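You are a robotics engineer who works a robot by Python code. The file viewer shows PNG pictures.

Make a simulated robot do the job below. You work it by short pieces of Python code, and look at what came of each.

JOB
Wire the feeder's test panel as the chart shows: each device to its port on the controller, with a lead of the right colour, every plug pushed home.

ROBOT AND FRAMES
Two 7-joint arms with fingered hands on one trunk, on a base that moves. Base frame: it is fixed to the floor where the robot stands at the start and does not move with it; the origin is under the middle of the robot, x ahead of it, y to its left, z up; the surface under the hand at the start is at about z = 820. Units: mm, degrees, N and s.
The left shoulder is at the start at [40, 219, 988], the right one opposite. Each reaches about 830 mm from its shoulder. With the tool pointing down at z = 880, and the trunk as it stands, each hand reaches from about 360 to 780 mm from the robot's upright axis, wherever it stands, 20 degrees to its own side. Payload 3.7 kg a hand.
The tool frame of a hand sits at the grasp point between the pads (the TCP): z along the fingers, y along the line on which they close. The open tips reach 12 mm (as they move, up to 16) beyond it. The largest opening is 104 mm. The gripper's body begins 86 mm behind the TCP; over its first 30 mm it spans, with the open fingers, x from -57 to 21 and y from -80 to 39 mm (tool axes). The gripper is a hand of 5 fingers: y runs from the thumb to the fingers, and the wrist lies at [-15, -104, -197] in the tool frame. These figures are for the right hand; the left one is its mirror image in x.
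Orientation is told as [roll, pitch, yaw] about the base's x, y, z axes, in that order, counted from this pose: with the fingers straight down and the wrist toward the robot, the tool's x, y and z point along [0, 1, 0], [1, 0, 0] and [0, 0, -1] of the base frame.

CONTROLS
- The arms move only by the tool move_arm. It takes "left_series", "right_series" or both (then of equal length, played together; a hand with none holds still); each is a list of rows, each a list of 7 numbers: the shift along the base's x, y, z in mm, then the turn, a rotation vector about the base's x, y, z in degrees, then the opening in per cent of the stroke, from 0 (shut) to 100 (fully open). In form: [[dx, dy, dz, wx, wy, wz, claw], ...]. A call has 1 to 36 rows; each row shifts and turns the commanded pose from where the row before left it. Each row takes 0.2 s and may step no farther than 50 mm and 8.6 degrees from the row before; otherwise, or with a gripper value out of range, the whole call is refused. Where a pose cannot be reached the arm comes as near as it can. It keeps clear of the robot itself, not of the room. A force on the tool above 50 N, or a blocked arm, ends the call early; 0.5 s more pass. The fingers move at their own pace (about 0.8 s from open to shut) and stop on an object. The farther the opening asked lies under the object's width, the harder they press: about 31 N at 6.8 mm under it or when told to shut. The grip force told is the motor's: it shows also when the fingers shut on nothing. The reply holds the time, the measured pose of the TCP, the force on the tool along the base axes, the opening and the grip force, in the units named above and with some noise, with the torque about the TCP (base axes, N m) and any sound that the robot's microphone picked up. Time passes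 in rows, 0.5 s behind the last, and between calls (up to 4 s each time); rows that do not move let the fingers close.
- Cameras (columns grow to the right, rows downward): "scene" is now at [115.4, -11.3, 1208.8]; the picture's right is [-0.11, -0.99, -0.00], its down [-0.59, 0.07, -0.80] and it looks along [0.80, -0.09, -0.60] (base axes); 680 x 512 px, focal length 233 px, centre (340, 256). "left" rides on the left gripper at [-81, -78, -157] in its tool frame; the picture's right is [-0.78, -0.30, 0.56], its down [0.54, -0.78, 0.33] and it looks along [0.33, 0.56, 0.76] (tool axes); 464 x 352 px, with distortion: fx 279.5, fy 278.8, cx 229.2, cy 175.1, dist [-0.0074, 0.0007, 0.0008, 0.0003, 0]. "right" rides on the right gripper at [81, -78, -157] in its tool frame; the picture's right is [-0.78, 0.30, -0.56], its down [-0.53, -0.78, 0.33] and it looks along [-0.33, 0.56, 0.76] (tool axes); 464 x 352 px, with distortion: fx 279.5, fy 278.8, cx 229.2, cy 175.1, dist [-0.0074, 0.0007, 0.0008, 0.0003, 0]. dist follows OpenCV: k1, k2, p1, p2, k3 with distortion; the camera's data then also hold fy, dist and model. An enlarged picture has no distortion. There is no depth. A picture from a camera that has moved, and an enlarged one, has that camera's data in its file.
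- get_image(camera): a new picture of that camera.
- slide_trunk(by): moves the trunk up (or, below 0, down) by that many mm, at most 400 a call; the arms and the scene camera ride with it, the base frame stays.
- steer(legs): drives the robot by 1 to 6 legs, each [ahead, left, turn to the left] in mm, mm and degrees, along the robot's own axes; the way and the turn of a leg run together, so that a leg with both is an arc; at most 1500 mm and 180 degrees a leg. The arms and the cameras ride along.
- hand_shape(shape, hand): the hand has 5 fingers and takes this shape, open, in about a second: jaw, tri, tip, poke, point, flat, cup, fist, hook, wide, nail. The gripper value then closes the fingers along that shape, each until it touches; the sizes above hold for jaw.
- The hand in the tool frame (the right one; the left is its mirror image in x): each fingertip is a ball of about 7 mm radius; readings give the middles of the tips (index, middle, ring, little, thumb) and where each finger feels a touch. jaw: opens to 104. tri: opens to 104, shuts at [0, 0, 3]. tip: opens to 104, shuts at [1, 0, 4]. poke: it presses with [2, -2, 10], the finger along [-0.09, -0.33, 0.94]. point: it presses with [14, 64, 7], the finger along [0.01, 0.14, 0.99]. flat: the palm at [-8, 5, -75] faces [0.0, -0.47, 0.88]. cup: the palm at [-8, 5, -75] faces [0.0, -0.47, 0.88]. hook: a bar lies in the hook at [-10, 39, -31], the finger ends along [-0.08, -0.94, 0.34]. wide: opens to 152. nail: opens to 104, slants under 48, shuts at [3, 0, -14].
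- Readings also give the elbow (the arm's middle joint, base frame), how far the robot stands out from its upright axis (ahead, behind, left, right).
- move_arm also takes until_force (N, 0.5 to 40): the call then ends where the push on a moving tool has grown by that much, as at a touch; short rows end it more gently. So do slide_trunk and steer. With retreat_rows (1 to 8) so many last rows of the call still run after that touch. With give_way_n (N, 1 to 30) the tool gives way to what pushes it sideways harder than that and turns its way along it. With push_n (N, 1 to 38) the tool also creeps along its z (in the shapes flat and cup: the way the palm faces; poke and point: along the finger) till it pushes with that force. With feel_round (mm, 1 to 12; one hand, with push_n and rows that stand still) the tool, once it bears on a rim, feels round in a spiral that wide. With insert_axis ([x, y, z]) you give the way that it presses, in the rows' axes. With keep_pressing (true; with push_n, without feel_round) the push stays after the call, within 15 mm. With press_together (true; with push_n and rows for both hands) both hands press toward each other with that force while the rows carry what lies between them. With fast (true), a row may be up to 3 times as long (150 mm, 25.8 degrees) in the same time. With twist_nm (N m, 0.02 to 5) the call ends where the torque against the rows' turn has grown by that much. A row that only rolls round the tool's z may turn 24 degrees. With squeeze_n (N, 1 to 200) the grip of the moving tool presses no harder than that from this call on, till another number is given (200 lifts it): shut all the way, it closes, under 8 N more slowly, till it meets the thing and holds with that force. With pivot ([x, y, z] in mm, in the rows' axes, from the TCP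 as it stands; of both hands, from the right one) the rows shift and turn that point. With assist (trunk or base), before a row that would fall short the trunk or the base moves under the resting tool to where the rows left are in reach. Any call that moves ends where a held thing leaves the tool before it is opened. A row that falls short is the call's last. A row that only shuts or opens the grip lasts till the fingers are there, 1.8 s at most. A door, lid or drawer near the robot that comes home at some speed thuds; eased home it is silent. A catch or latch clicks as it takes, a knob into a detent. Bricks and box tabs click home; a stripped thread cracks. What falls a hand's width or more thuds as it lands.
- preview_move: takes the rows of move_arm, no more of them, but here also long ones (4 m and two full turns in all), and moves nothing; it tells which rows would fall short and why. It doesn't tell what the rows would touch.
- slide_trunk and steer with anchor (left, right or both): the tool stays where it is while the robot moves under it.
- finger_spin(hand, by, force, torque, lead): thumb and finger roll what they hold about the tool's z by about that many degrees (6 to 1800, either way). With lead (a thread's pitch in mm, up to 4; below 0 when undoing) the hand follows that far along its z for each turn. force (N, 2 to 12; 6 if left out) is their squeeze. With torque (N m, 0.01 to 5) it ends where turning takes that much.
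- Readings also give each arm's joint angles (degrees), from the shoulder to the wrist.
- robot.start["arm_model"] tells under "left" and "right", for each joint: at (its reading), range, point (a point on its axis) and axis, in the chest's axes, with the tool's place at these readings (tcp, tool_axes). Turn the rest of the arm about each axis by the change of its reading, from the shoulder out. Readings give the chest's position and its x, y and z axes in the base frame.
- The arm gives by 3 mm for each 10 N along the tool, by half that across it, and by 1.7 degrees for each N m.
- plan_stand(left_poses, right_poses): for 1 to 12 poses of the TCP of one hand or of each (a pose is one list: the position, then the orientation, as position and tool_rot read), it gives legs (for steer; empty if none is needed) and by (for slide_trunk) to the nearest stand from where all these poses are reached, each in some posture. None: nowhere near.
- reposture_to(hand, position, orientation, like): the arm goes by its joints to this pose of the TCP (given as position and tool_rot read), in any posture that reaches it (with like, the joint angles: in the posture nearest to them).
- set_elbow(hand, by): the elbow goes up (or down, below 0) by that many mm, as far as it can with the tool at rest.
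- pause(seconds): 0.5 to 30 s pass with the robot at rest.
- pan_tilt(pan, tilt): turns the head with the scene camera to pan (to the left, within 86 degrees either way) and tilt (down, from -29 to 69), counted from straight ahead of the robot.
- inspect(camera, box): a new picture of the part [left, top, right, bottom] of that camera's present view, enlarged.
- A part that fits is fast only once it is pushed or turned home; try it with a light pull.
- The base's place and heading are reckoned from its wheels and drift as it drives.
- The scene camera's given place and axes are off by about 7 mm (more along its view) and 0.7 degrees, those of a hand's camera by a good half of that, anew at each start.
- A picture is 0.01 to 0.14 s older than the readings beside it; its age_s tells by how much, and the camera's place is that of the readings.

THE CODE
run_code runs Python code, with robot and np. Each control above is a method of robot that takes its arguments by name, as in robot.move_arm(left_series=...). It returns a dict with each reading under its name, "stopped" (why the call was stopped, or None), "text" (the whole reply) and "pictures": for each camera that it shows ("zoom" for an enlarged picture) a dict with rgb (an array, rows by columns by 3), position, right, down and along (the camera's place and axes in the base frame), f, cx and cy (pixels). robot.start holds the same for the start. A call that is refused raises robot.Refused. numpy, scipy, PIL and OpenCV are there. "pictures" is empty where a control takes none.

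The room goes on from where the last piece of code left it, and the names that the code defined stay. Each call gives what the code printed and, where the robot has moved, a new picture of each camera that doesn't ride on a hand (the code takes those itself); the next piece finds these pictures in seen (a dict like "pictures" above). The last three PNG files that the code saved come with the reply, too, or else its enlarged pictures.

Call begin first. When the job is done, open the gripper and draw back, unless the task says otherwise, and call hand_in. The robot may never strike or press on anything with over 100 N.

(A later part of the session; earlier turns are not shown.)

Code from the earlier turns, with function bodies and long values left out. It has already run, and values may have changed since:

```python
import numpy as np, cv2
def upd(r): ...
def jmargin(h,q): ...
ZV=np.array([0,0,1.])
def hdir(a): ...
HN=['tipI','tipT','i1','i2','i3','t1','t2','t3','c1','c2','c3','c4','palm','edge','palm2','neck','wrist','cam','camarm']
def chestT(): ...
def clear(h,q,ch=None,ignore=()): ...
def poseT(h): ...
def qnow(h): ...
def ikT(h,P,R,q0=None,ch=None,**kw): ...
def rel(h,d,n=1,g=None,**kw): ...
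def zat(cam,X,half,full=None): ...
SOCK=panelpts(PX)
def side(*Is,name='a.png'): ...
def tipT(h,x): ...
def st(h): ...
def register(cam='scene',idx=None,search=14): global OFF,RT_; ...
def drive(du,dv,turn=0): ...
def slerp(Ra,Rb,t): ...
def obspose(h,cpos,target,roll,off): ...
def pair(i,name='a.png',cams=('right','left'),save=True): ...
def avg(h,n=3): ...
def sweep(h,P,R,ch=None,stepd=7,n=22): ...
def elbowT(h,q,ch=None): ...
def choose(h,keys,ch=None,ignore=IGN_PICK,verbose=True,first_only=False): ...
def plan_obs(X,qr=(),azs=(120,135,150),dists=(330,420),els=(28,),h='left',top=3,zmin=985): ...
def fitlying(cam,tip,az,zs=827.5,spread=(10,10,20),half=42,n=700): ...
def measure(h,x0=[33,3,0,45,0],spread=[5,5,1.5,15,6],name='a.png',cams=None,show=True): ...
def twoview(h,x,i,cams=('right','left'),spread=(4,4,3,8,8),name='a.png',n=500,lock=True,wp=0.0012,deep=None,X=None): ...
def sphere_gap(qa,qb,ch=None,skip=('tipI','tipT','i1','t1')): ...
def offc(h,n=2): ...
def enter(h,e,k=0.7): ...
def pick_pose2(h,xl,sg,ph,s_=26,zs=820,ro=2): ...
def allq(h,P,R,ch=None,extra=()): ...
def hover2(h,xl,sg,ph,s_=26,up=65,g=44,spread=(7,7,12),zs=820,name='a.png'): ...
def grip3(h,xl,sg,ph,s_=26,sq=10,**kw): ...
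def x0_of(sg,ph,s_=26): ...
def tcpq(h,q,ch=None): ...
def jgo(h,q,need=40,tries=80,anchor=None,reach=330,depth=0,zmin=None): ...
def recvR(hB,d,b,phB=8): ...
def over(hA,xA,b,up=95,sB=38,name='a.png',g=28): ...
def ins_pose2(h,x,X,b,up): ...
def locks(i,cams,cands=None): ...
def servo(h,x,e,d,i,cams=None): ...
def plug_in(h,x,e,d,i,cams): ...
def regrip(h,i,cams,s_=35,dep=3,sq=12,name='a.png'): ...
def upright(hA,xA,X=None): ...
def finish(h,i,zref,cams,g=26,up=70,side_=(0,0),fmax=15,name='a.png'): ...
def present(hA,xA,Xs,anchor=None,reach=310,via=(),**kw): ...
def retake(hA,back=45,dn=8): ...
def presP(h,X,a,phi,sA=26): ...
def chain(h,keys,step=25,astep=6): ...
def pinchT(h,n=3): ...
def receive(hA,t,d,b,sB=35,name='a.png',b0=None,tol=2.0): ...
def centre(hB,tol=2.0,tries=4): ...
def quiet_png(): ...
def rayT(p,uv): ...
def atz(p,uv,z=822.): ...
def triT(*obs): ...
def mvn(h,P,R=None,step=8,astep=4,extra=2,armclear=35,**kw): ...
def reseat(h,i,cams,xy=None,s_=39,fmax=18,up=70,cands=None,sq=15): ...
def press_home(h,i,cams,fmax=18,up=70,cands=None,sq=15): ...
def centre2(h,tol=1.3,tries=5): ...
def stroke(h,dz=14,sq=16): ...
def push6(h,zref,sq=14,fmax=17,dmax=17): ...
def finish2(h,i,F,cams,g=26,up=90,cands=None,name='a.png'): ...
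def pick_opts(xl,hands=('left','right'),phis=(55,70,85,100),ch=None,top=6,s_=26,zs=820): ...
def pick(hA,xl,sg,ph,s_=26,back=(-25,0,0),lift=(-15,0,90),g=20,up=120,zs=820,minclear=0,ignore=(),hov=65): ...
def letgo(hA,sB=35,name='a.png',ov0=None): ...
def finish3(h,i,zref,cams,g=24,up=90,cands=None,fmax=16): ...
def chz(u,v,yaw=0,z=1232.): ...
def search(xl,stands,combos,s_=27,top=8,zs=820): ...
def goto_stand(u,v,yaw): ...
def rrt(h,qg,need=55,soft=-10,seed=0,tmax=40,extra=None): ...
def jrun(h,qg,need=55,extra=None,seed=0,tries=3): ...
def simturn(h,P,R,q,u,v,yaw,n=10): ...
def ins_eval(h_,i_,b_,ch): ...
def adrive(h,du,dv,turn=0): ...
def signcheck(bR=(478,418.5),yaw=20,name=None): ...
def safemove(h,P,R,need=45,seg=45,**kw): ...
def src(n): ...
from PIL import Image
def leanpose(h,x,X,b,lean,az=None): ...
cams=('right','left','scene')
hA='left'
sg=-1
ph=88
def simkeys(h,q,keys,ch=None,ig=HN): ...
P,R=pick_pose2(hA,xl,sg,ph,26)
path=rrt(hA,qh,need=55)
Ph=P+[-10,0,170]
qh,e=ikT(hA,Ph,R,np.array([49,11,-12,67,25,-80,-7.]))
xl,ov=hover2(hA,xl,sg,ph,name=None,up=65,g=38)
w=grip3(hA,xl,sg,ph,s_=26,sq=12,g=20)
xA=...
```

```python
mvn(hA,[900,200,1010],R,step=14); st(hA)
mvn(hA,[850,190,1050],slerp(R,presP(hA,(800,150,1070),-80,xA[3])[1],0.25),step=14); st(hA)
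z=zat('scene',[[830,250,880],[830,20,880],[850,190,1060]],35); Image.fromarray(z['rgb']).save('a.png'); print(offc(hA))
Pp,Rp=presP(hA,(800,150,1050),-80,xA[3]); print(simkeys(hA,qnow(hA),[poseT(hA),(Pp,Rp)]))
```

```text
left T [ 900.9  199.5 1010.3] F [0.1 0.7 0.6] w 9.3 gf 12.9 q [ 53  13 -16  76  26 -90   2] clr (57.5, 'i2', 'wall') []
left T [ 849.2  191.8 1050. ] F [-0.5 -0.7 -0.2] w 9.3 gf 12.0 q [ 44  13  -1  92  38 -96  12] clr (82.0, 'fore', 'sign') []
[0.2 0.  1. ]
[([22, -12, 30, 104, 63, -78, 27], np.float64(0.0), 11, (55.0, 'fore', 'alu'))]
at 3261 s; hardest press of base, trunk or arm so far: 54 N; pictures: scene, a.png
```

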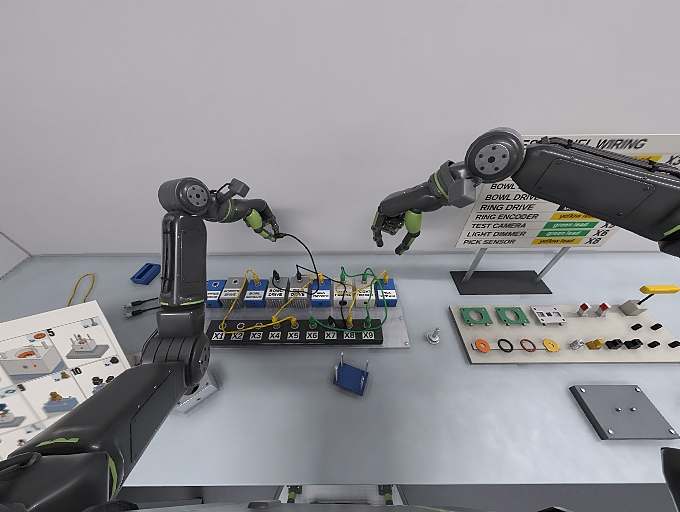

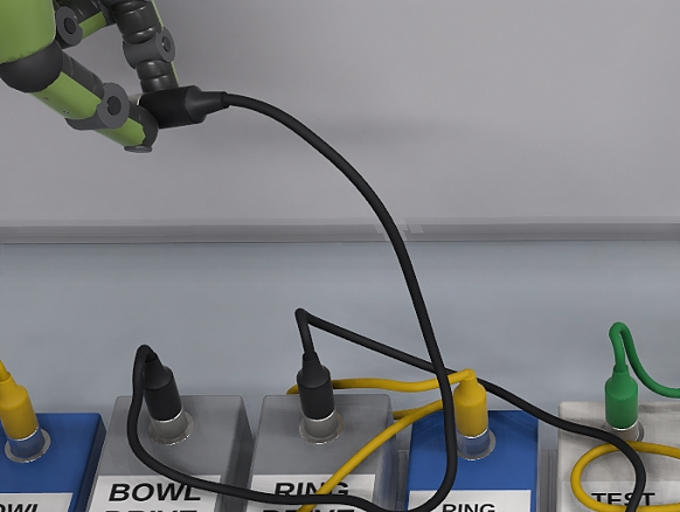

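```python
Pp,Rp=presP(hA,(800,150,1055),-78,xA[3]); Pc,Rc=poseT(hA)
for k in (1,2,3):
    mvn(hA,Pc+(Pp-Pc)*k/3,slerp(Rc,Rp,k/3),step=12,astep=5,extra=1); st(hA)
xA,ov2=measure(hA,x0=xA,spread=[3,3,1.5,10,6],cams=[hA,'scene'],name=None); t,d=tipT(hA,xA); print(t,d,offc(hA))
z=zat('scene',[[800,250,880],[800,20,880],[800,150,1150]],35); side(*ov2,z['rgb'],name='a.png')
```

```text
left T [ 830.7  176.5 1059.7] F [ 0.2  0.1 -0.4] w 9.6 gf 12.5 q [ 35  13   6  98  51 -86  24] clr (64.0, 'fore', 'alu') []
left T [ 816.1  165.1 1070.9] F [-0.5 -0.5 -0.6] w 9.7 gf 11.7 q [ 24  13   9 102  64 -71  33] clr (41.2, 'fore', 'alu') []
left T [ 800.5  154.9 1081.6] F [-0.1 -0.1 -0.1] w 9.7 gf 11.9 q [ 13  12   8 106  76 -51  39] clr (43.2, 'fore', 'alu') []
inhand [ 23.8  -4.4   1.3 -94.9  -1.6] 1.02 w 9.7 gf 11.9
[ 801.8  152.2 1057.6] [-0.   0.1 -1. ] [-0.6  0.  -0.1]
at 3268 s; hardest press of base, trunk or arm so far: 54 N; pictures: scene, a.png
```

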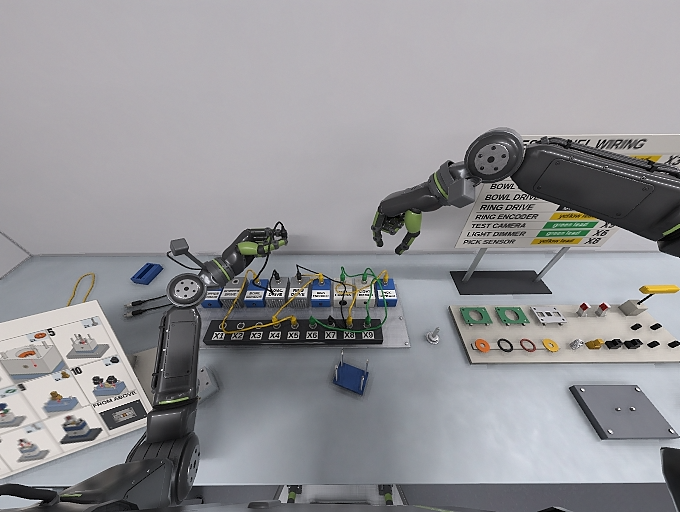

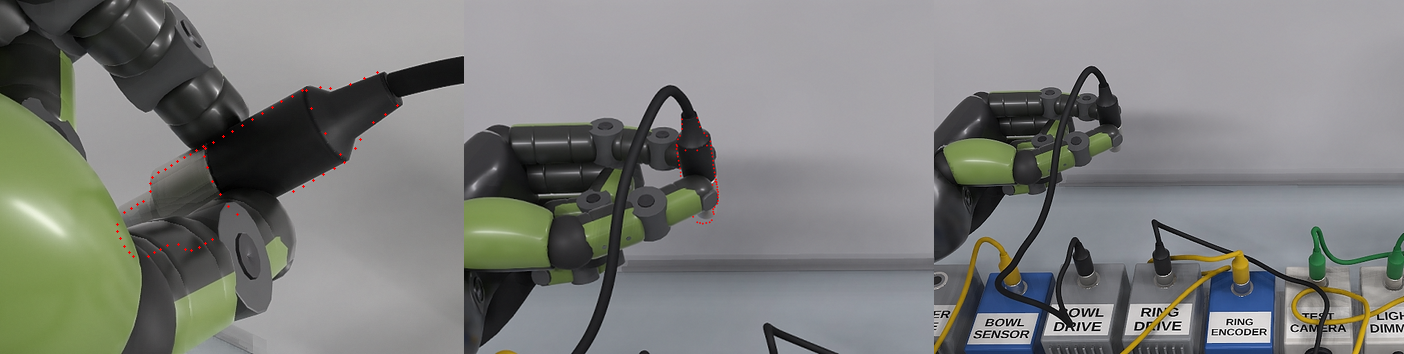

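```python
b=72
tA,dA=over(hA,xA,b); print(tA,dA); st('right')
```

```text
right T [ 803.8  150.3 1237.6] F [-1.   0.2  0.4] w 29.1 gf 0.1 q [114   0 -91  54 118 -64 -18] clr (151.9, 'c3', 'wall') []
plug [ 802.2  152.4 1060.1] [   2.    4. -100.] sc 0.75
[ 802.2  152.4 1060.1] [ 0.  0. -1.]
right T [ 802.   151.8 1193.8] F [-0.4 -0.4  0.4] w 29.1 gf 0.1 q [111   2 -94  61 115 -58 -16] clr (152.2, 'c3', 'wall') []
at 3273 s; hardest press of base, trunk or arm so far: 54 N; pictures: scene, a.png
```

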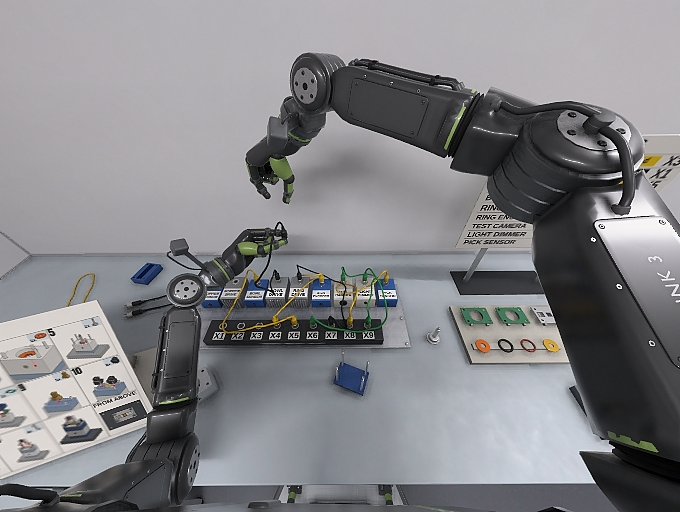

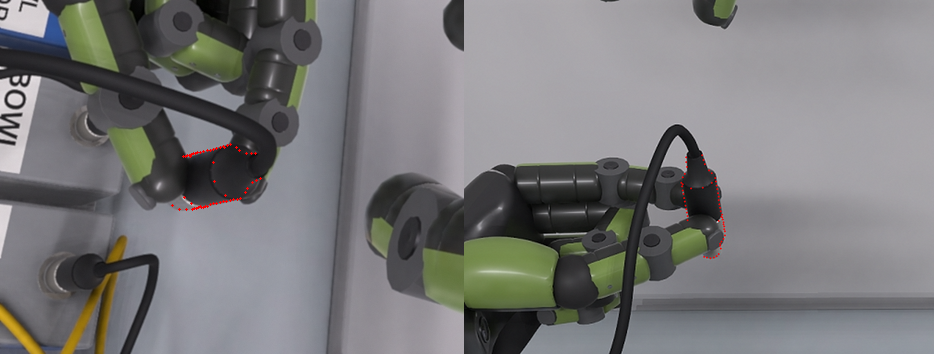

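```python
x=receive(hA,tA,dA,b,sB=34); print(x); st('left'); st('right')
```

```text
axis shift [-2.1  0.6 -0. ] sA 22.2
plug [ 805.   153.4 1057.3] [   3.    4. -100.] sc 0.65
  corr [1.7 0.6 0.1] kin [ 2.8 -1.1 -0.4] cam [-1.1  0.6  3.1]
  try 0 off [6.5 0.  0.6] w 1.6 gf 4.5 tips [[1.1, 8.2, 4.4], [-0.4, -15.8, 3.1]] touch [[2.5, 4.2, 4.9], [3.3, -10.9, 2.6]]
  try 1 off [-2.9  0.   2.4] w 7.9 gf 3.8 tips [[1.0, 11.6, 4.9], [-0.1, -15.5, 1.8]] touch [[-0.8, 6.9, 6.3], [0.4, -9.9, 2.7]]
  try 2 off [-0.6  0.   1.5] w 7.8 gf 4.3 tips [[1.4, 10.3, 5.9], [-0.3, -14.7, 2.7]] touch [[-1.0, 7.7, 6.5], [0.6, -8.3, 3.6]]
   held [3.4 0.  2.6] w 5.7 gf 10.3 tips [[0.7, 10.3, 4.8], [-0.4, -13.4, 2.4]] touch [[-0.2, 7.6, 6.4], [1.4, -8.6, 2.6]]
  try 3 off [-1.1  0.   2.1] w 8.7 gf 4.3 tips [[1.1, 9.5, 5.1], [-0.3, -14.6, 2.9]] touch [[-0.6, 8.1, 7.2], [1.3, -9.6, 2.8]]
   held [0.8 0.  1.2] w 7.1 gf 9.4 tips [[1.2, 9.5, 5.5], [0.1, -14.9, 2.8]] touch [[0.8, 6.8, 5.5], [1.1, -9.3, 2.5]]
  alone w 7.8 gf 4.1 tips [[1.2, 9.5, 5.5], [1.1, -14.5, 3.0]] touch [[1.6, 5.4, 5.4], [2.5, -8.9, 3.2]]
inhand [38.6  0.1 -1.3  1.3  0. ] 1.29 w 7.8 gf 4.1
[38.6  0.1 -1.3  1.3  0. ]
left T [ 791.5  198.8 1071.9] F [-0.4 -0.6  0.6] w 27.3 gf 0.1 q [ 11  15  12 104  83 -54  35] clr (37.7, 'fore', 'sign') []
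right T [ 801.3  151.4 1094.8] F [0.5 0.2 0.1] w 7.8 gf 4.1 q [ 105    5 -102   72  105  -44   -9] clr (156.0, 'c3', 'wall') []
at 3315 s; hardest press of base, trunk or arm so far: 54 N; pictures: scene, a.png
```

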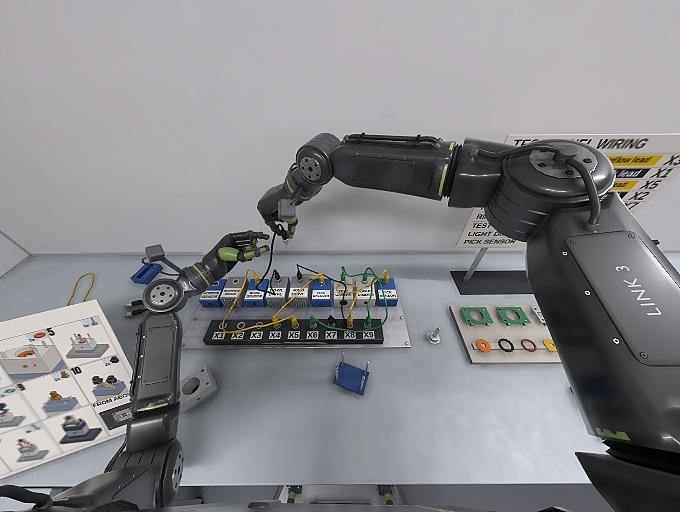

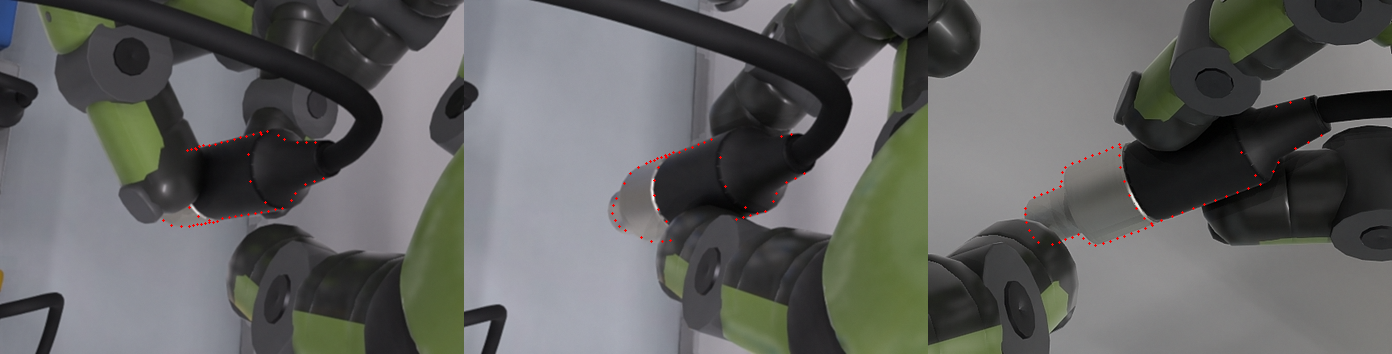

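```python
h='right'; i=1
z=zat('scene',[[800,300,880],[800,100,880],[800,150,1120]],35); z2=zat('scene',[SOCK[0],SOCK[3]],55); z3=zat('right',[SOCK[0],SOCK[3]],70)
side(z['rgb'],z2['rgb'],name='a.png'); Image.fromarray(z3['rgb']).save('b.png'); print(offc(h))
```

```text
[ 1.2  0.  -0.1]
at 3316 s; hardest press of base, trunk or arm so far: 54 N; pictures: scene, a.png, b.png
```

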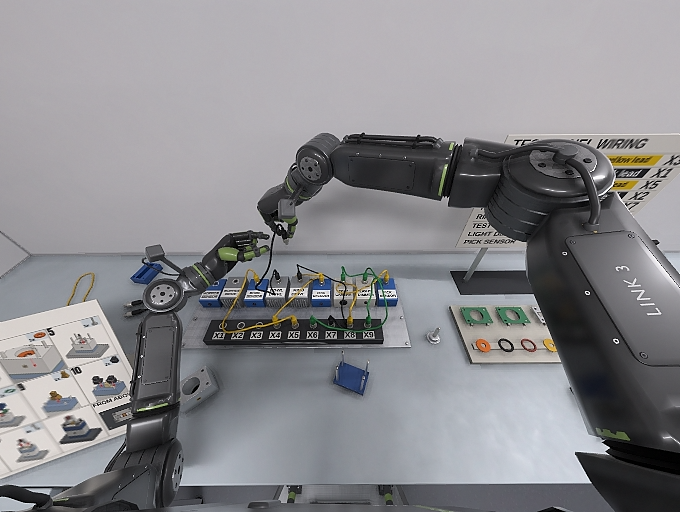

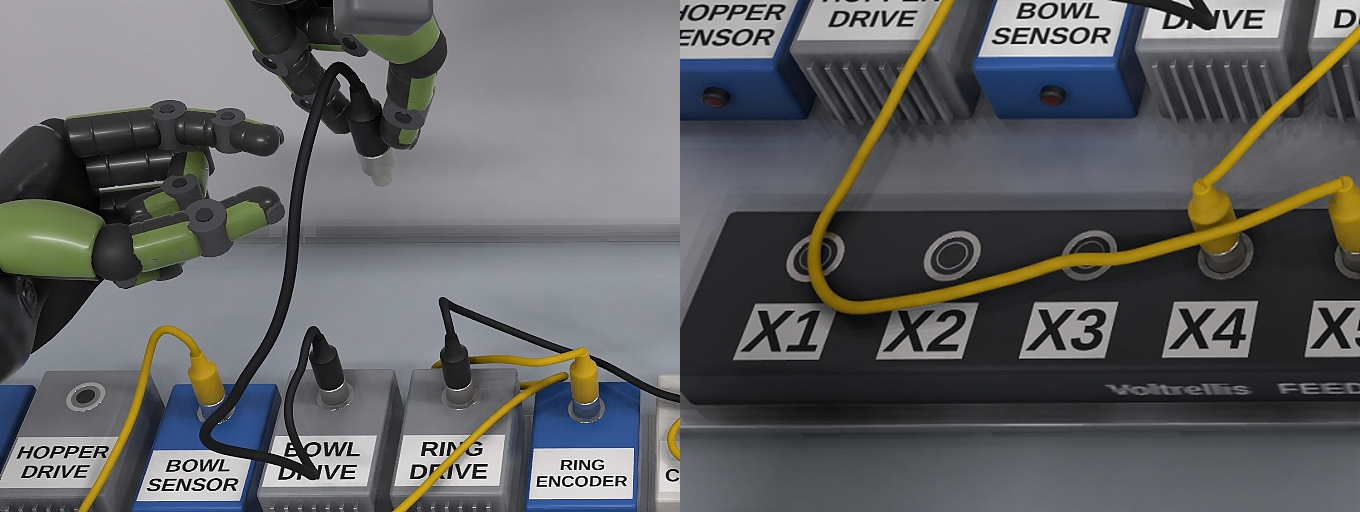

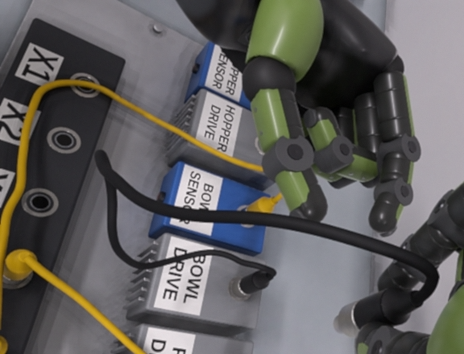

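```python
hA='left'; Pc,Rc=poseT(hA); print(Pc,np.round(Rc,2), elbowT(hA,qnow(hA)))
for K in ([(Pc+[-10,30,40],Rc),(Pc+[-30,70,170],Rc),(Pc+[-30,110,260],Rc)],[(Pc+[-10,30,40],Rc),(Pc+[-30,90,150],slerp(Rc,R,0.3)),(Pc+[-20,150,200],slerp(Rc,R,0.6))]):
    o=simkeys(hA,qnow(hA),[(Pc,Rc)]+K,ig=())
    for k in o: print(k, sphere_gap(np.array(k[0],float),qnow('right')), np.round(elbowT(hA,np.array(k[0],float))))
    print([(np.round(q).astype(int).tolist(),round(clear(hA,q)[0])) for q in sweep(hA,*K[-1])][::3])
```

```text
[ 791.5  198.6 1072. ] [[ 0.   1.   0.2]
 [-0.   0.2 -1. ]
 [-1.  -0.   0. ]] [382.1 326.1 933.8]
([13, 20, 15, 107, 84, -57, 42], np.float64(0.0), 37, (16.5, 'fore', 'sign')) (32, 'tipI', 'i2') [389. 352. 945.]
([25, 32, 19, 113, 85, -65, 63], np.float64(0.0), 31, (14.9, 'fore', 'sign')) (94, 'tipI', 'i3') [434. 412. 996.]
([40, 41, 18, 105, 89, -71, 70], np.float64(0.0), 33, (44.2, 'fore', 'sign')) (181, 'tipT', 'palm2') [ 470.  451. 1061.]
[([36, 77, -12, 105, 128, -33, 54], 138), ([34, 74, -6, 105, -58, 36, -122], 128), ([33, 65, 2, 105, 110, -45, 65], 104), ([34, 59, 6, 105, -76, 50, -113], 90), ([37, 48, 13, 105, 95, -62, 70], 64), ([39, 42, 17, 105, -90, 69, -110], 53), ([44, 31, 24, 105, 81, -82, 69], 30), ([47, 26, 27, 105, -103, 88, -112], 31), ([54, 16, 35, 105, 68, -100, 64], 48), ([57, 11, 39, 105, -117, 105, -119], 63), ([62, 6, 44, 105, 57, -112, 57], 84), ([40, 80, -18, 105, -47, 30, -130], 145), ([51, 84, -32, 105, 141, -28, 44], 153), ([57, 84, -39, 105, -36, 27, -138], 155), ([71, 86, -54, 105, 148, -26, 39], 159), ([78, 86, -61, 105, -30, 26, -142], 160), ([92, 86, -76, 105, 153, -25, 35], 161), ([99, 86, -84, 105, -26, 25, -146], 162), ([113, 86, -99, 105, 157, -24, 32], 163), ([121, 86, -106, 105, -22, 24, -149], 164), ([134, 86, -121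, 105, 161, -24, 29], 166), ([142, 85, -129, 105, -17, 24, -153], 166), ([134, 86, -121, 105, 161, -24, 29], 166)]
([13, 20, 15, 107, 84, -57, 42], np.float64(0.0), 37, (16.5, 'fore', 'sign')) (32, 'tipI', 'i2') [389. 352. 945.]
([36, 44, 11, 104, 88, -79, 48], np.float64(0.0), 36, (9.9, 'fore', 'sign')) (100, 'tipI', 'i3') [ 453.  462. 1058.]
([68, 52, -10, 85, 85, -98, 30], np.float64(0.0), 17, (53.8, 'fore', 'sign')) (176, 'tipI', 'i3') [ 496.  486. 1173.]
[([76, 63, -31, 85, 99, -85, 29], 120), ([73, 60, -24, 85, -86, 89, -150], 106), ([68, 52, -10, 85, 85, -98, 30], 78), ([67, 47, -4, 85, -100, 103, -151], 65), ([67, 39, 6, 85, 70, -112, 26], 46), ([80, 66, -39, 85, -78, 82, -151], 134), ([91, 69, -55, 85, 108, -76, 27], 157), ([96, 71, -63, 85, -69, 74, -154], 167), ([108, 72, -79, 85, 116, -70, 24], 185), ([114, 72, -87, 85, -62, 68, -157], 185), ([126, 72, -102, 85, 123, -64, 21], 185), ([132, 71, -110, 85, -54, 63, -160], 185), ([143, 69, -126, 85, 132, -59, 16], 185), ([149, 68, -134, 85, -44, 57, -166], 185), ([155, 65, -144, 85, 143, -55, 10], 185)]
at 3316 s; hardest press of base, trunk or arm so far: 54 N; pictures: none, as the robot has not moved
```

```python
Pr,Rr=poseT('right'); mvn('right',Pr+[5,-70,-15],Rr,step=8); st('right')
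for K in ([(Pc+[-5,0,60],Rc),(Pc+[-20,0,170],Rc),(Pc+[-30,20,260],Rc),(Pc+[-30,90,290],Rc)],):
    o=simkeys(hA,qnow(hA),[(Pc,Rc)]+K,ig=())
    for k in o: print(k, sphere_gap(np.array(k[0],float),qnow('right')), np.round(elbowT(hA,np.array(k[0],float))))
    print([(np.round(q).astype(int).tolist(),round(clear(hA,q)[0])) for q in sweep(hA,*K[-1]) if q[5]<0][::2])
```

```text
right T [ 805.5   82.2 1079.4] F [-0.1  0.5  0.4] w 7.8 gf 4.6 q [ 105   16 -104   81  106  -42  -12] clr (147.8, 'tipI', 'plug13') []
([15, 19, 12, 110, 78, -56, 48], np.float64(0.0), 34, (41.1, 'fore', 'sign')) (65, 'tipT', 'i2') [401. 344. 945.]
([28, 25, 11, 118, 72, -63, 70], np.float64(0.0), 26, (48.0, 'fore', 'sign')) (108, 'tipI', 'i3') [457. 374. 985.]
([43, 31, 11, 116, 74, -71, 81], np.float64(0.0), 26, (30.1, 'fore', 'sign')) (177, 'tipT', 'palm2') [ 504.  402. 1044.]
([47, 37, 16, 106, 83, -76, 75], np.float64(0.0), 30, (30.4, 'fore', 'sign')) (241, 'tipT', 'palm2') [ 502.  431. 1072.]
[([48, 75, -18, 106, 118, -35, 66], 142), ([43, 67, -6, 106, 108, -44, 72], 116), ([43, 56, 3, 106, 98, -55, 75], 86), ([45, 45, 11, 106, 89, -67, 76], 53), ([49, 33, 19, 106, 80, -80, 74], 30), ([54, 22, 26, 106, 72, -92, 71], 43), ([60, 12, 34, 106, 62, -104, 66], 77), ([66, 5, 41, 106, 54, -112, 61], 106), ([58, 80, -31, 106, 126, -31, 61], 159), ([70, 82, -46, 106, 132, -28, 57], 170), ([83, 83, -61, 106, 137, -26, 53], 176), ([97, 84, -76, 106, 141, -25, 50], 180), ([111, 84, -91, 106, 144, -24, 47], 184), ([125, 84, -106, 106, 148, -23, 44], 187), ([138, 83, -121, 106, 153, -23, 40], 190), ([151, 82, -135, 106, 160, -22, 35], 194), ([153, 82, -137, 106, 161, -22, 34], 195)]
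at 3319 s; hardest press of base, trunk or arm so far: 54 N; pictures: scene
```

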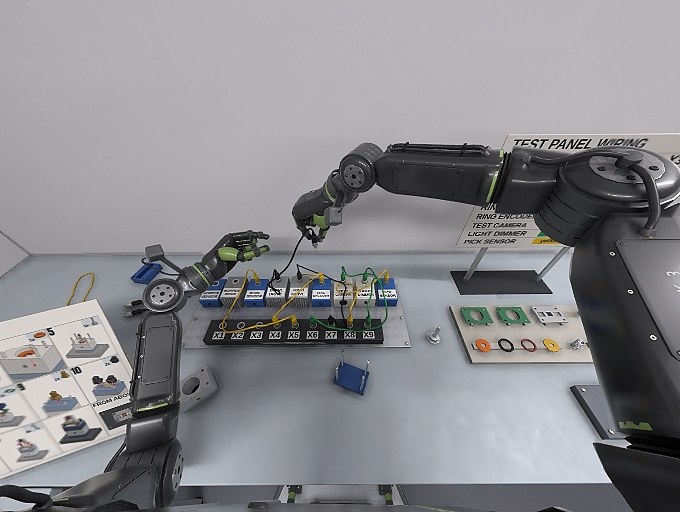

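```python
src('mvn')
K=[(Pc+[15,0,40],slerp(Rc,R,0.25)),(Pc+[40,10,80],slerp(Rc,R,0.55)),(Pc+[40,20,130],slerp(Rc,R,0.8)),(Pc+[10,40,180],slerp(Rc,R,0.8))]
o=simkeys(hA,qnow(hA),[(Pc,Rc)]+K,ig=())
for k in o: print(k, sphere_gap(np.array(k[0],float),qnow('right')), np.round(elbowT(hA,np.array(k[0],float))))
print([(np.round(q).astype(int).tolist(),round(clear(hA,q)[0])) for q in sweep(hA,*K[-1]) if q[5]<0][::2])
```

```text
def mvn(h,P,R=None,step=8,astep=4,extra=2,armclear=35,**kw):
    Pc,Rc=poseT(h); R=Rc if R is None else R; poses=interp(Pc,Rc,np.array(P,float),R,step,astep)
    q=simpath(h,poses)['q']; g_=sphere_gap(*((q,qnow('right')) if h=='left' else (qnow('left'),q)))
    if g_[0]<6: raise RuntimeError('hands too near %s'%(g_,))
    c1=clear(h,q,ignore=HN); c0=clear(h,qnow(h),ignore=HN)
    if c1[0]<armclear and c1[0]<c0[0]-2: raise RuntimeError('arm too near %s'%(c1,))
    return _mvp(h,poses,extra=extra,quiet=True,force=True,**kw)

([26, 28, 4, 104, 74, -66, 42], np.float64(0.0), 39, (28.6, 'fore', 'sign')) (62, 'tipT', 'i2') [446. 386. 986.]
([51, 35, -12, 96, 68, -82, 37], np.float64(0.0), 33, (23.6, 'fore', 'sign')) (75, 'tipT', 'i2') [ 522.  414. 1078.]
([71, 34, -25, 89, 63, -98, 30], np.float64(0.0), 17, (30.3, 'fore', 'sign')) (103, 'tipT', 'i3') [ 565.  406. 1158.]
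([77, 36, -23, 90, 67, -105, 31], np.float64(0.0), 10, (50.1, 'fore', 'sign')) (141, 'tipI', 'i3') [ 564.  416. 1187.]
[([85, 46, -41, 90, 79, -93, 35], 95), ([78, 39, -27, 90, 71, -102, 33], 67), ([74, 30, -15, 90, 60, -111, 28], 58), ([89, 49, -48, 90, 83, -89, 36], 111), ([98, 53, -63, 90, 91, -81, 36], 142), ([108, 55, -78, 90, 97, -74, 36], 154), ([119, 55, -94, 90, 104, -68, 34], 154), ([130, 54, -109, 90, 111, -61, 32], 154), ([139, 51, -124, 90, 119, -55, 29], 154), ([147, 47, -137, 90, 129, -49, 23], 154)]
at 3319 s; hardest press of base, trunk or arm so far: 54 N; pictures: none, as the robot has not moved
```

```python
drive(0,-70); st('left'); st('right')
Pc,Rc=poseT(hA)
for k,(dP,f) in enumerate([([15,0,40],0.25),([35,10,90],0.5),([30,25,140],0.65),([0,45,190],0.65)]):
    mvn(hA,Pc+dP,slerp(Rc,R,f),step=14,astep=5,extra=1,armclear=45); st(hA)
print([(np.round(q).astype(int).tolist(),round(clear(hA,q)[0]),round(elbowT(hA,q)[2])) for q in sweep(hA,*poseT(hA)) if q[5]<0][::2], elbowT(hA,qnow(hA)))
```

```text
clear [(39.7, 'fore', 'sign'), (128.3, 'fore', 'chart')]
None [] chest [ 263.3  -50.4 1229.2]
left T [ 791.4  129.5 1071.8] F [0.5 0.1 0.5] w 27.3 gf 0.1 q [ 11  15  12 104  83 -54  35] clr (47.9, 'fore', 'table') []
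right T [ 805.6   11.  1077.8] F [ 0.4 -0.5  0.8] w 8.2 gf 4.2 q [ 105   16 -104   81  106  -42  -12] clr (130.9, 'fore', 'chart') []
left T [ 804.9  128.1 1113.2] F [1.2 0.6 0.6] w 27.3 gf 0.1 q [ 26  28   4 105  74 -66  43] clr (70.7, 'fore', 'alu') []
left T [ 826.6  140.9 1162.6] F [ 0.4  0.7 -0.5] w 27.3 gf 0.0 q [ 49  35  -9  97  70 -81  40] clr (72.5, 'fore', 'sign') []
left T [ 822.1  153.3 1210.9] F [0.5 0.2 0.1] w 27.3 gf 0.1 q [ 64  36 -17  92  69 -93  37] clr (81.8, 'fore', 'sign') []
left T [ 791.6  174.8 1261.1] F [ 0.7 -0.4  0.1] w 27.3 gf 0.1 q [  70   39  -15   93   73 -100   39] clr (85.9, 'fore', 'sign') []
[([79, 52, -36, 94, 86, -85, 42], 109, 1205), ([72, 44, -22, 94, 78, -94, 40], 88, 1177), ([69, 35, -10, 94, 69, -104, 37], 89, 1154), ([68, 27, -1, 94, 60, -112, 34], 108, 1143), ([87, 57, -50, 94, 93, -77, 42], 137, 1234), ([98, 61, -66, 94, 100, -70, 41], 164, 1261), ([109, 62, -81, 94, 105, -64, 40], 164, 1286), ([120, 62, -97, 94, 111, -59, 37], 164, 1311), ([132, 61, -112, 94, 118, -54, 35], 164, 1336), ([142, 58, -127, 94, 126, -48, 30], 164, 1364), ([150, 54, -140, 94, 136, -43, 24], 164, 1392)] [ 548.2  361.6 1163.9]
at 3327 s; hardest press of base, trunk or arm so far: 54 N; pictures: scene
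```

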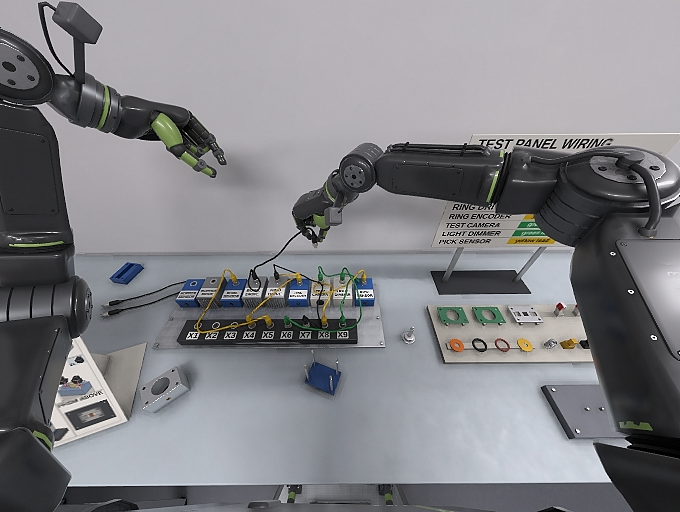

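```python
upd(robot.set_elbow(hand='left',by=130)); st('left')
drive(2,135); register(); st('left'); st('right')
Pi,Ri=ins_pose2(h,x,SOCK[i],70,14); qi=choose(h,[(Pi+ZV*80,Ri),(Pi-ZV*24,Ri)]); qi2=ikT(h,Pi,Ri,qnow(h)); print(np.round(qi2[0]),qi2[1],clear(h,qi2[0]))
O=plan_obs(SOCK[i]+ZV*15,qr=[qi2[0]],azs=(60,75,90),dists=(330,400),els=(30,40),top=5)
```

```text
left T [ 791.4  174.8 1261.5] F [0.9 0.3 0.3] w 27.3 gf 0.1 q [109  62 -81  93 105 -65  39] clr (164.5, 'i2', 'wall') []
clear [(162.5, 'i2', 'wall'), (128.3, 'fore', 'chart')]
None [] chest [ 267.    84.2 1229.6]
register n 5 shift [-0.7 -1. ] rot -0.13 res 0.14
left T [ 793.3  310.2 1261.7] F [-0.7 -0.4 -0.4] w 27.3 gf 0.0 q [109  62 -81  93 105 -65  39] clr (163.6, 'i2', 'wall') []
right T [ 807.1  147.8 1078.9] F [-0.1 -0.1  0.6] w 9.4 gf 4.8 q [ 105   16 -104   81  105  -42  -12] clr (144.9, 'tipT', 'plug13') []
choose 85 [ 82  -3 -88  81  70 -55  17] -> [ 72  -5 -95  74  63 -46  15] jm,j6,cl,dj (18, 46, 125, 5)
choose 83 [ 67  -6 -71  81  56 -69   9] -> [ 58  -6 -77  74  51 -58   5] jm,j6,cl,dj (17, 58, 81, 6)
[  95.  -11. -121.   76.   84.  -26.   26.] 0.010416413905854792 (41.4, 'tipI', 'ctrl')
171 (60, 400, 40, 120, 8) [ 778.3  401.7 1035. ] [  95   47 -102   53  129 -106  160] ((93.6, 'i3', 'sign'), 95) 999
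at 3333 s; hardest press of base, trunk or arm so far: 54 N; pictures: scene, 5751_zoom.png, 5752_zoom.png, 5753_zoom.png
```

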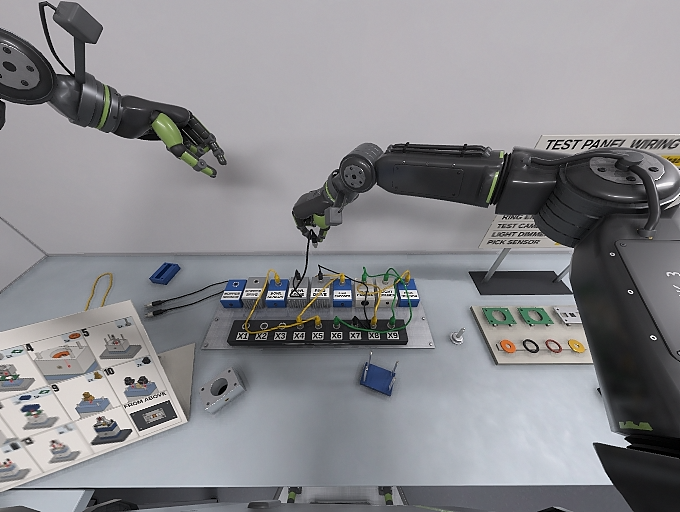

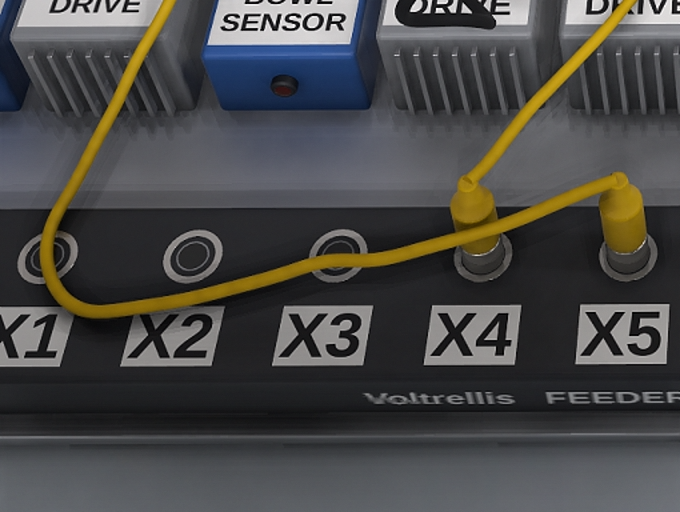

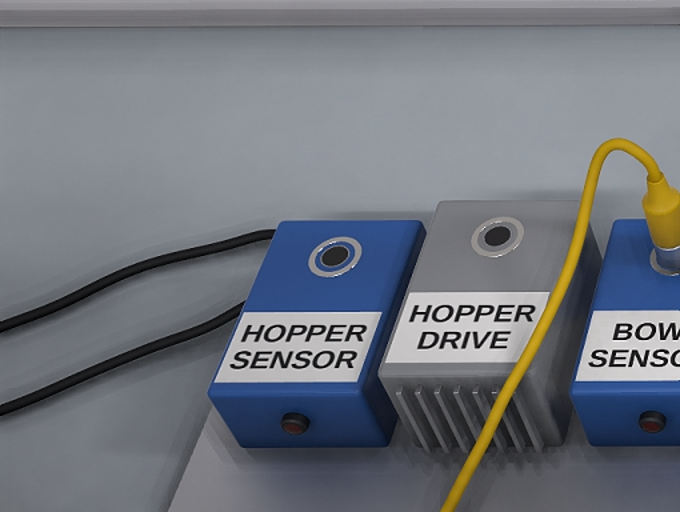

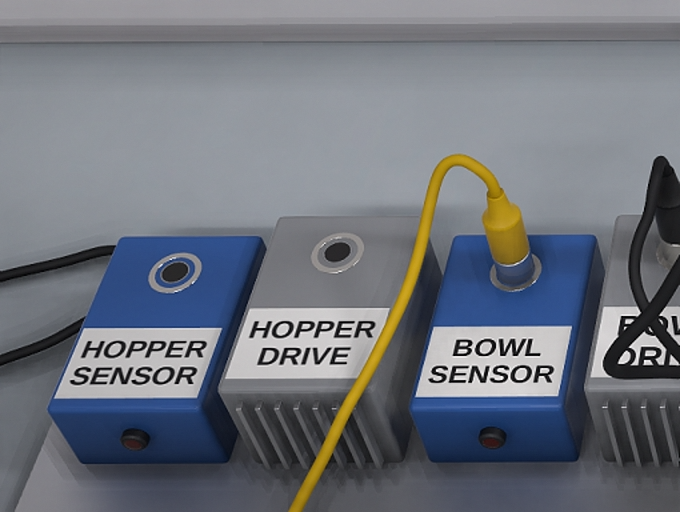

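```python
def plan_obs2(X,qr,azs,dists,els,h='left',seeds=None,top=6,rolls=range(-180,180,30),offs=(5,20),minc=45):
    out=[]; ch=chestT(); q00=qnow(h); seeds=[q00]+[np.array(s,float) for s in (seeds or [[100,66,-98,96,-58,65,50],[95,45,-90,80,120,-50,-110],[95,47,-102,53,129,-106,160]])]
    for az in azs:
      for D in dists:
        for el in els:
          c=X+D*(hdir(az)*np.cos(np.radians(el))+ZV*np.sin(np.radians(el)))
          for roll in rolls:
            for off in offs:
                P,R=obspose(h,c,X,roll,off)
                for q0 in seeds:
                    q,e=ikT(h,P,R,q0,center=0.3,iters=30)
                    if e>1 or jmargin(h,q)<8: continue
                    cl=clear(h,q)
                    if cl[0]<minc: continue
                    gap=min([sphere_gap(*((q,k) if h=='left' else (k,q)))[0] for k in qr] or [200])
                    sc=min(cl[0],75)+min(gap,80)+min(jmargin(h,q),30)-0.12*np.abs(q-q00).max()-0.03*D-0.5*el
                    out.append((sc,az,D,el,roll,off,P,R,q,cl,gap))
    out.sort(key=lambda t:-t[0])
    for o in out[:top]: print(round(o[0]),o[1:6],np.round(o[6]),np.round(o[8]).astype(int),o[9:11])
    return out
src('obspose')
O=plan_obs2(SOCK[i]+ZV*15,[qi2[0]],azs=(70,85,100,115),dists=(350,420),els=(30,38),top=10)
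```

```text
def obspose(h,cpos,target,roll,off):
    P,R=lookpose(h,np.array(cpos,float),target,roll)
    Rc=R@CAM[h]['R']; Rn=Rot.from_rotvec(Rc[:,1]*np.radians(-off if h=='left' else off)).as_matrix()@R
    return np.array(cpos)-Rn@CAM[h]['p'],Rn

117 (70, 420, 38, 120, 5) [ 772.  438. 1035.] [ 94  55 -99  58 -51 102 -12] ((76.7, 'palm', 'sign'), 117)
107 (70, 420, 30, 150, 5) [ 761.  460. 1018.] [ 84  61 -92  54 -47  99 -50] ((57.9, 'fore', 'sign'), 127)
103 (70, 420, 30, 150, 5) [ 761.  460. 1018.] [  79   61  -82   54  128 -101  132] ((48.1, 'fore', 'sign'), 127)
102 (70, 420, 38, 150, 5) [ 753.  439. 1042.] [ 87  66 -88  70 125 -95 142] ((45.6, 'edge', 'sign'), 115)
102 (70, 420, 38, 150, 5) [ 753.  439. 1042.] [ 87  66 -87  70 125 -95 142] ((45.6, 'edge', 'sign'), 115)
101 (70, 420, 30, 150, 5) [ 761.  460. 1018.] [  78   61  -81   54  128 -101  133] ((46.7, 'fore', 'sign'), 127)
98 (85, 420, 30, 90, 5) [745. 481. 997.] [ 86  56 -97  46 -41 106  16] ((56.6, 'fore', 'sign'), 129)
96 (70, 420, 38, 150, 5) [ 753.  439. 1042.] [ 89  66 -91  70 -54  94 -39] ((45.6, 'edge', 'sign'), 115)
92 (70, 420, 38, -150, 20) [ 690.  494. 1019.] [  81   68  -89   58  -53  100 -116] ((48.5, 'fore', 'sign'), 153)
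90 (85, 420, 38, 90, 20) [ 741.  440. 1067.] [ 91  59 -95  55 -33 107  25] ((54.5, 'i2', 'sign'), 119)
at 3333 s; hardest press of base, trunk or arm so far: 54 N; pictures: none, as the robot has not moved
```

```python
o=[k for k in O if k[1:6]==(85,420,30,90,5)][0]; Po,Ro,qo=o[6:9]
qhi=qo.copy()
for dz in range(0,240,30): qhi,e=ikT('left',Po+[0,-0.2*dz,dz],Ro,qhi)
Phi=Po+[0,-0.2*210,210]; print(np.round(qhi),e,clear('left',qhi))
jrun('left',qhi,need=80)
print(simkeys('left',qnow('left'),[poseT('left'),(Po+[0,-20,100],Ro),(Po,Ro)],ig=()))
```

```text
[ 129.   47. -141.   50.  -11.  112.   25.] 0.07586897859407242 (153.7, 'tipI', 'sign')
  path [[118, 54, -83, 84, 59, -7, 25], [129, 47, -141, 50, -11, 112, 25]]
left T [ 742.9  437.9 1206.3] F [-0.2  1.  -1.1] w 27.2 gf 0.0 q [ 127   49 -134   51  -15  112   28] clr (151.8, 'tipI', 'sign') []
[([116, 53, -136, 53, -18, 105, 17], np.float64(0.0), 5, (69.1, 'i2', 'sign')), ([102, 51, -136, 46, -18, 101, 6], np.float64(0.0), 11, (50.7, 'i2', 'sign'))]
at 3339 s; hardest press of base, trunk or arm so far: 54 N; pictures: scene
```

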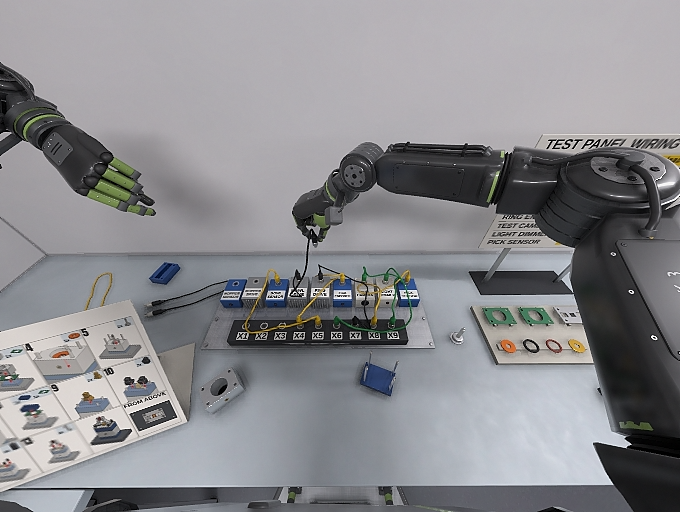

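```python
mvn('left',Po+[8,-20,100],Ro,step=15,armclear=50); st('left'); mvn('left',Po+[8,0,8],Ro,step=12,armclear=50); st('left')
SHIFT={}; locks(i,('left','scene'))
Pi,Ri=ins_pose2(h,x,SOCK[i],50,18)
K=[poseT(h),(Pi+[50,-50,120],Ri),(Pi+[15,0,60],Ri),(Pi,Ri),(Pi-ZV*28,Ri)]
for o_ in simkeys(h,qnow(h),K): print(o_)
Image.fromarray(zat('left',SOCK[i],70)['rgb']).save('a.png')
```

```text
left T [ 754.7  462.9 1093.9] F [-0.3 -1.  -0.6] w 27.2 gf 0.0 q [ 111   53 -126   50  -23  107   19] clr (73.7, 'i2', 'sign') []
left T [ 751.4  480.9 1005.2] F [ 0.5  0.5 -0.6] w 27.2 gf 0.1 q [  97   52 -125   44  -24  103    8] clr (63.2, 'i3', 'sign') []
  lock left 0.69 [-0.8 -0.6  1.1]
  lock scene 0.7 [0.  0.2 0.1]
([111, -3, -117, 84, 87, -36, 44], np.float64(0.0), 20, (203.8, 'fore', 'chart'))
([106, -13, -121, 81, 76, -34, 59], np.float64(0.0), 10, (214.5, 'fore', 'plug3'))
([99, -15, -125, 80, 64, -33, 70], np.float64(0.0), 8, (158.3, 'fore', 'plug3'))
([95, -16, -127, 78, 60, -32, 72], np.float64(0.0), 7, (131.3, 'fore', 'plug3'))
at 3343 s; hardest press of base, trunk or arm so far: 54 N; pictures: scene, a.png
```

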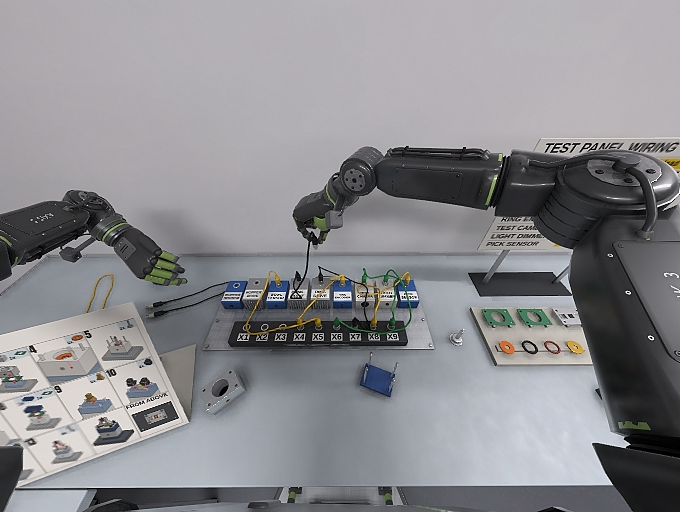

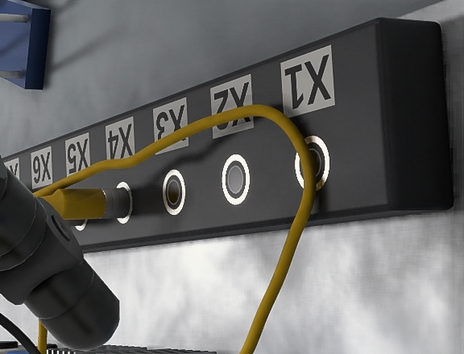

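```python
Pi,Ri=ins_pose2(h,x,SOCK[i],58,18)
mvn(h,Pi+[55,-50,130],Ri,step=12); mvn(h,Pi+[15,0,60],Ri,step=10); 
x,ov=measure(h,x0=x,spread=[3,3,1.5,8,6],name=None); Pi,Ri=ins_pose2(h,x,SOCK[i],58,18)
mvn(h,Pi,Ri,step=6); st(h)
locks(i,(h,),cands=[2])
x,e,d,ov=twoview(h,x,i,cams,spread=(4,4,3,10,10)); print(offc(h))
```

```text
inhand [37.4 -3.  -1.1 -0.6 -0.3] 0.77 w 9.4 gf 5.0
right T [694.5 291.4 911.1] F [ 0.5 -0.6  0.3] w 9.4 gf 4.5 q [ 72  -4 -93  79  54 -52  33] clr (43.4, 'tipT', 'ctrl') []
  lock right 0.6 [-0.5  0.9 -0.1]
[('right', 0.63, [-0.5, 0.9, -0.2]), ('left', 0.7, [0.2, -0.7, 1.0]), ('scene', 0.64, [0.0, 0.2, 0.1])] 
  tip-sock [ 0.6 -1.3 18.7] tilt [ 2.6 -1.6] sc 0.57 x [36.4 -2.  -1.7 -3.7 -0.3]
[4.  0.  1.4]
at 3352 s; hardest press of base, trunk or arm so far: 54 N; pictures: scene, a.png
```

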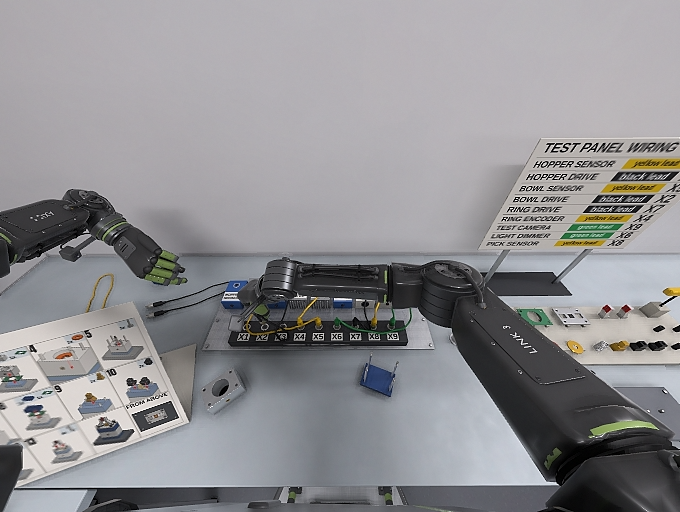

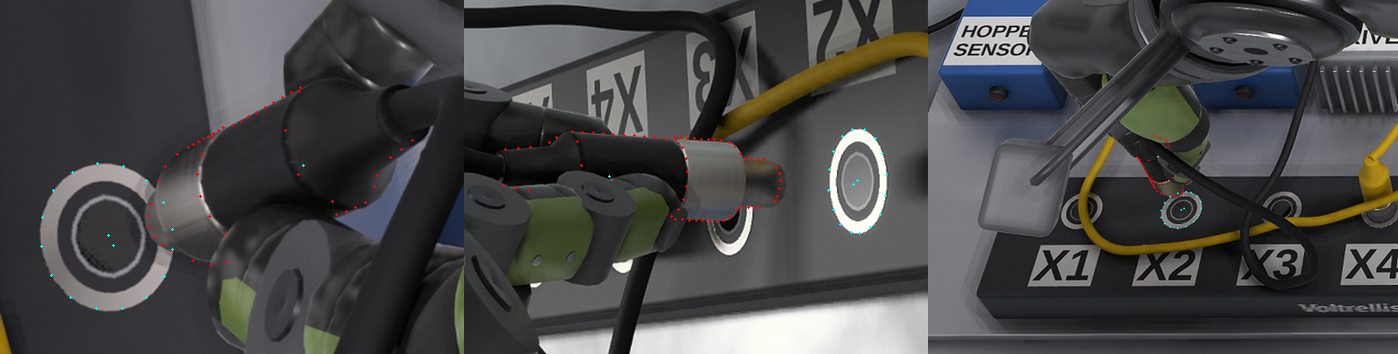

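```python
print(offc(h,5),avg(h,2))
x,e,d=servo(h,x,e,d,i,cams)
if np.linalg.norm(e[:2])<1.6:
    zref,dep=enter(h,e); pair(i,name='b.png',cams=cams); print(offc(h,5),avg(h,2))
```

```text
[4.5 0.  1.5] w 9.3 gf 4.7 tips [[0.5, 9.2, 3.5], [0.7, -14.5, 2.3]] touch [[3.0, 5.4, 4.2], [1.9, -8.9, 3.3]]
[('right', 0.41, [-0.6, -0.3, -0.4]), ('left', 0.51, [0.3, -0.6, 0.9]), ('scene', 0.34, [0.1, 0.2, 0.1])] 
  tip-sock [ 0.  -0.6  4. ] tilt [ 2.1 -1.2] sc 0.59 x [35.6 -3.3 -0.8 -5.2 -0.2]
  enter depth 3.0 [] w 8.5 [-0.1 -0.4  0.5]
[4.5 0.  1.4] w 6.7 gf 5.0 tips [[2.1, 7.5, 4.3], [-0.2, -13.3, 3.1]] touch [[3.0, 3.5, 4.3], [2.4, -7.8, 2.6]]
at 3363 s; hardest press of base, trunk or arm so far: 54 N; pictures: scene, a.png, b.png
```

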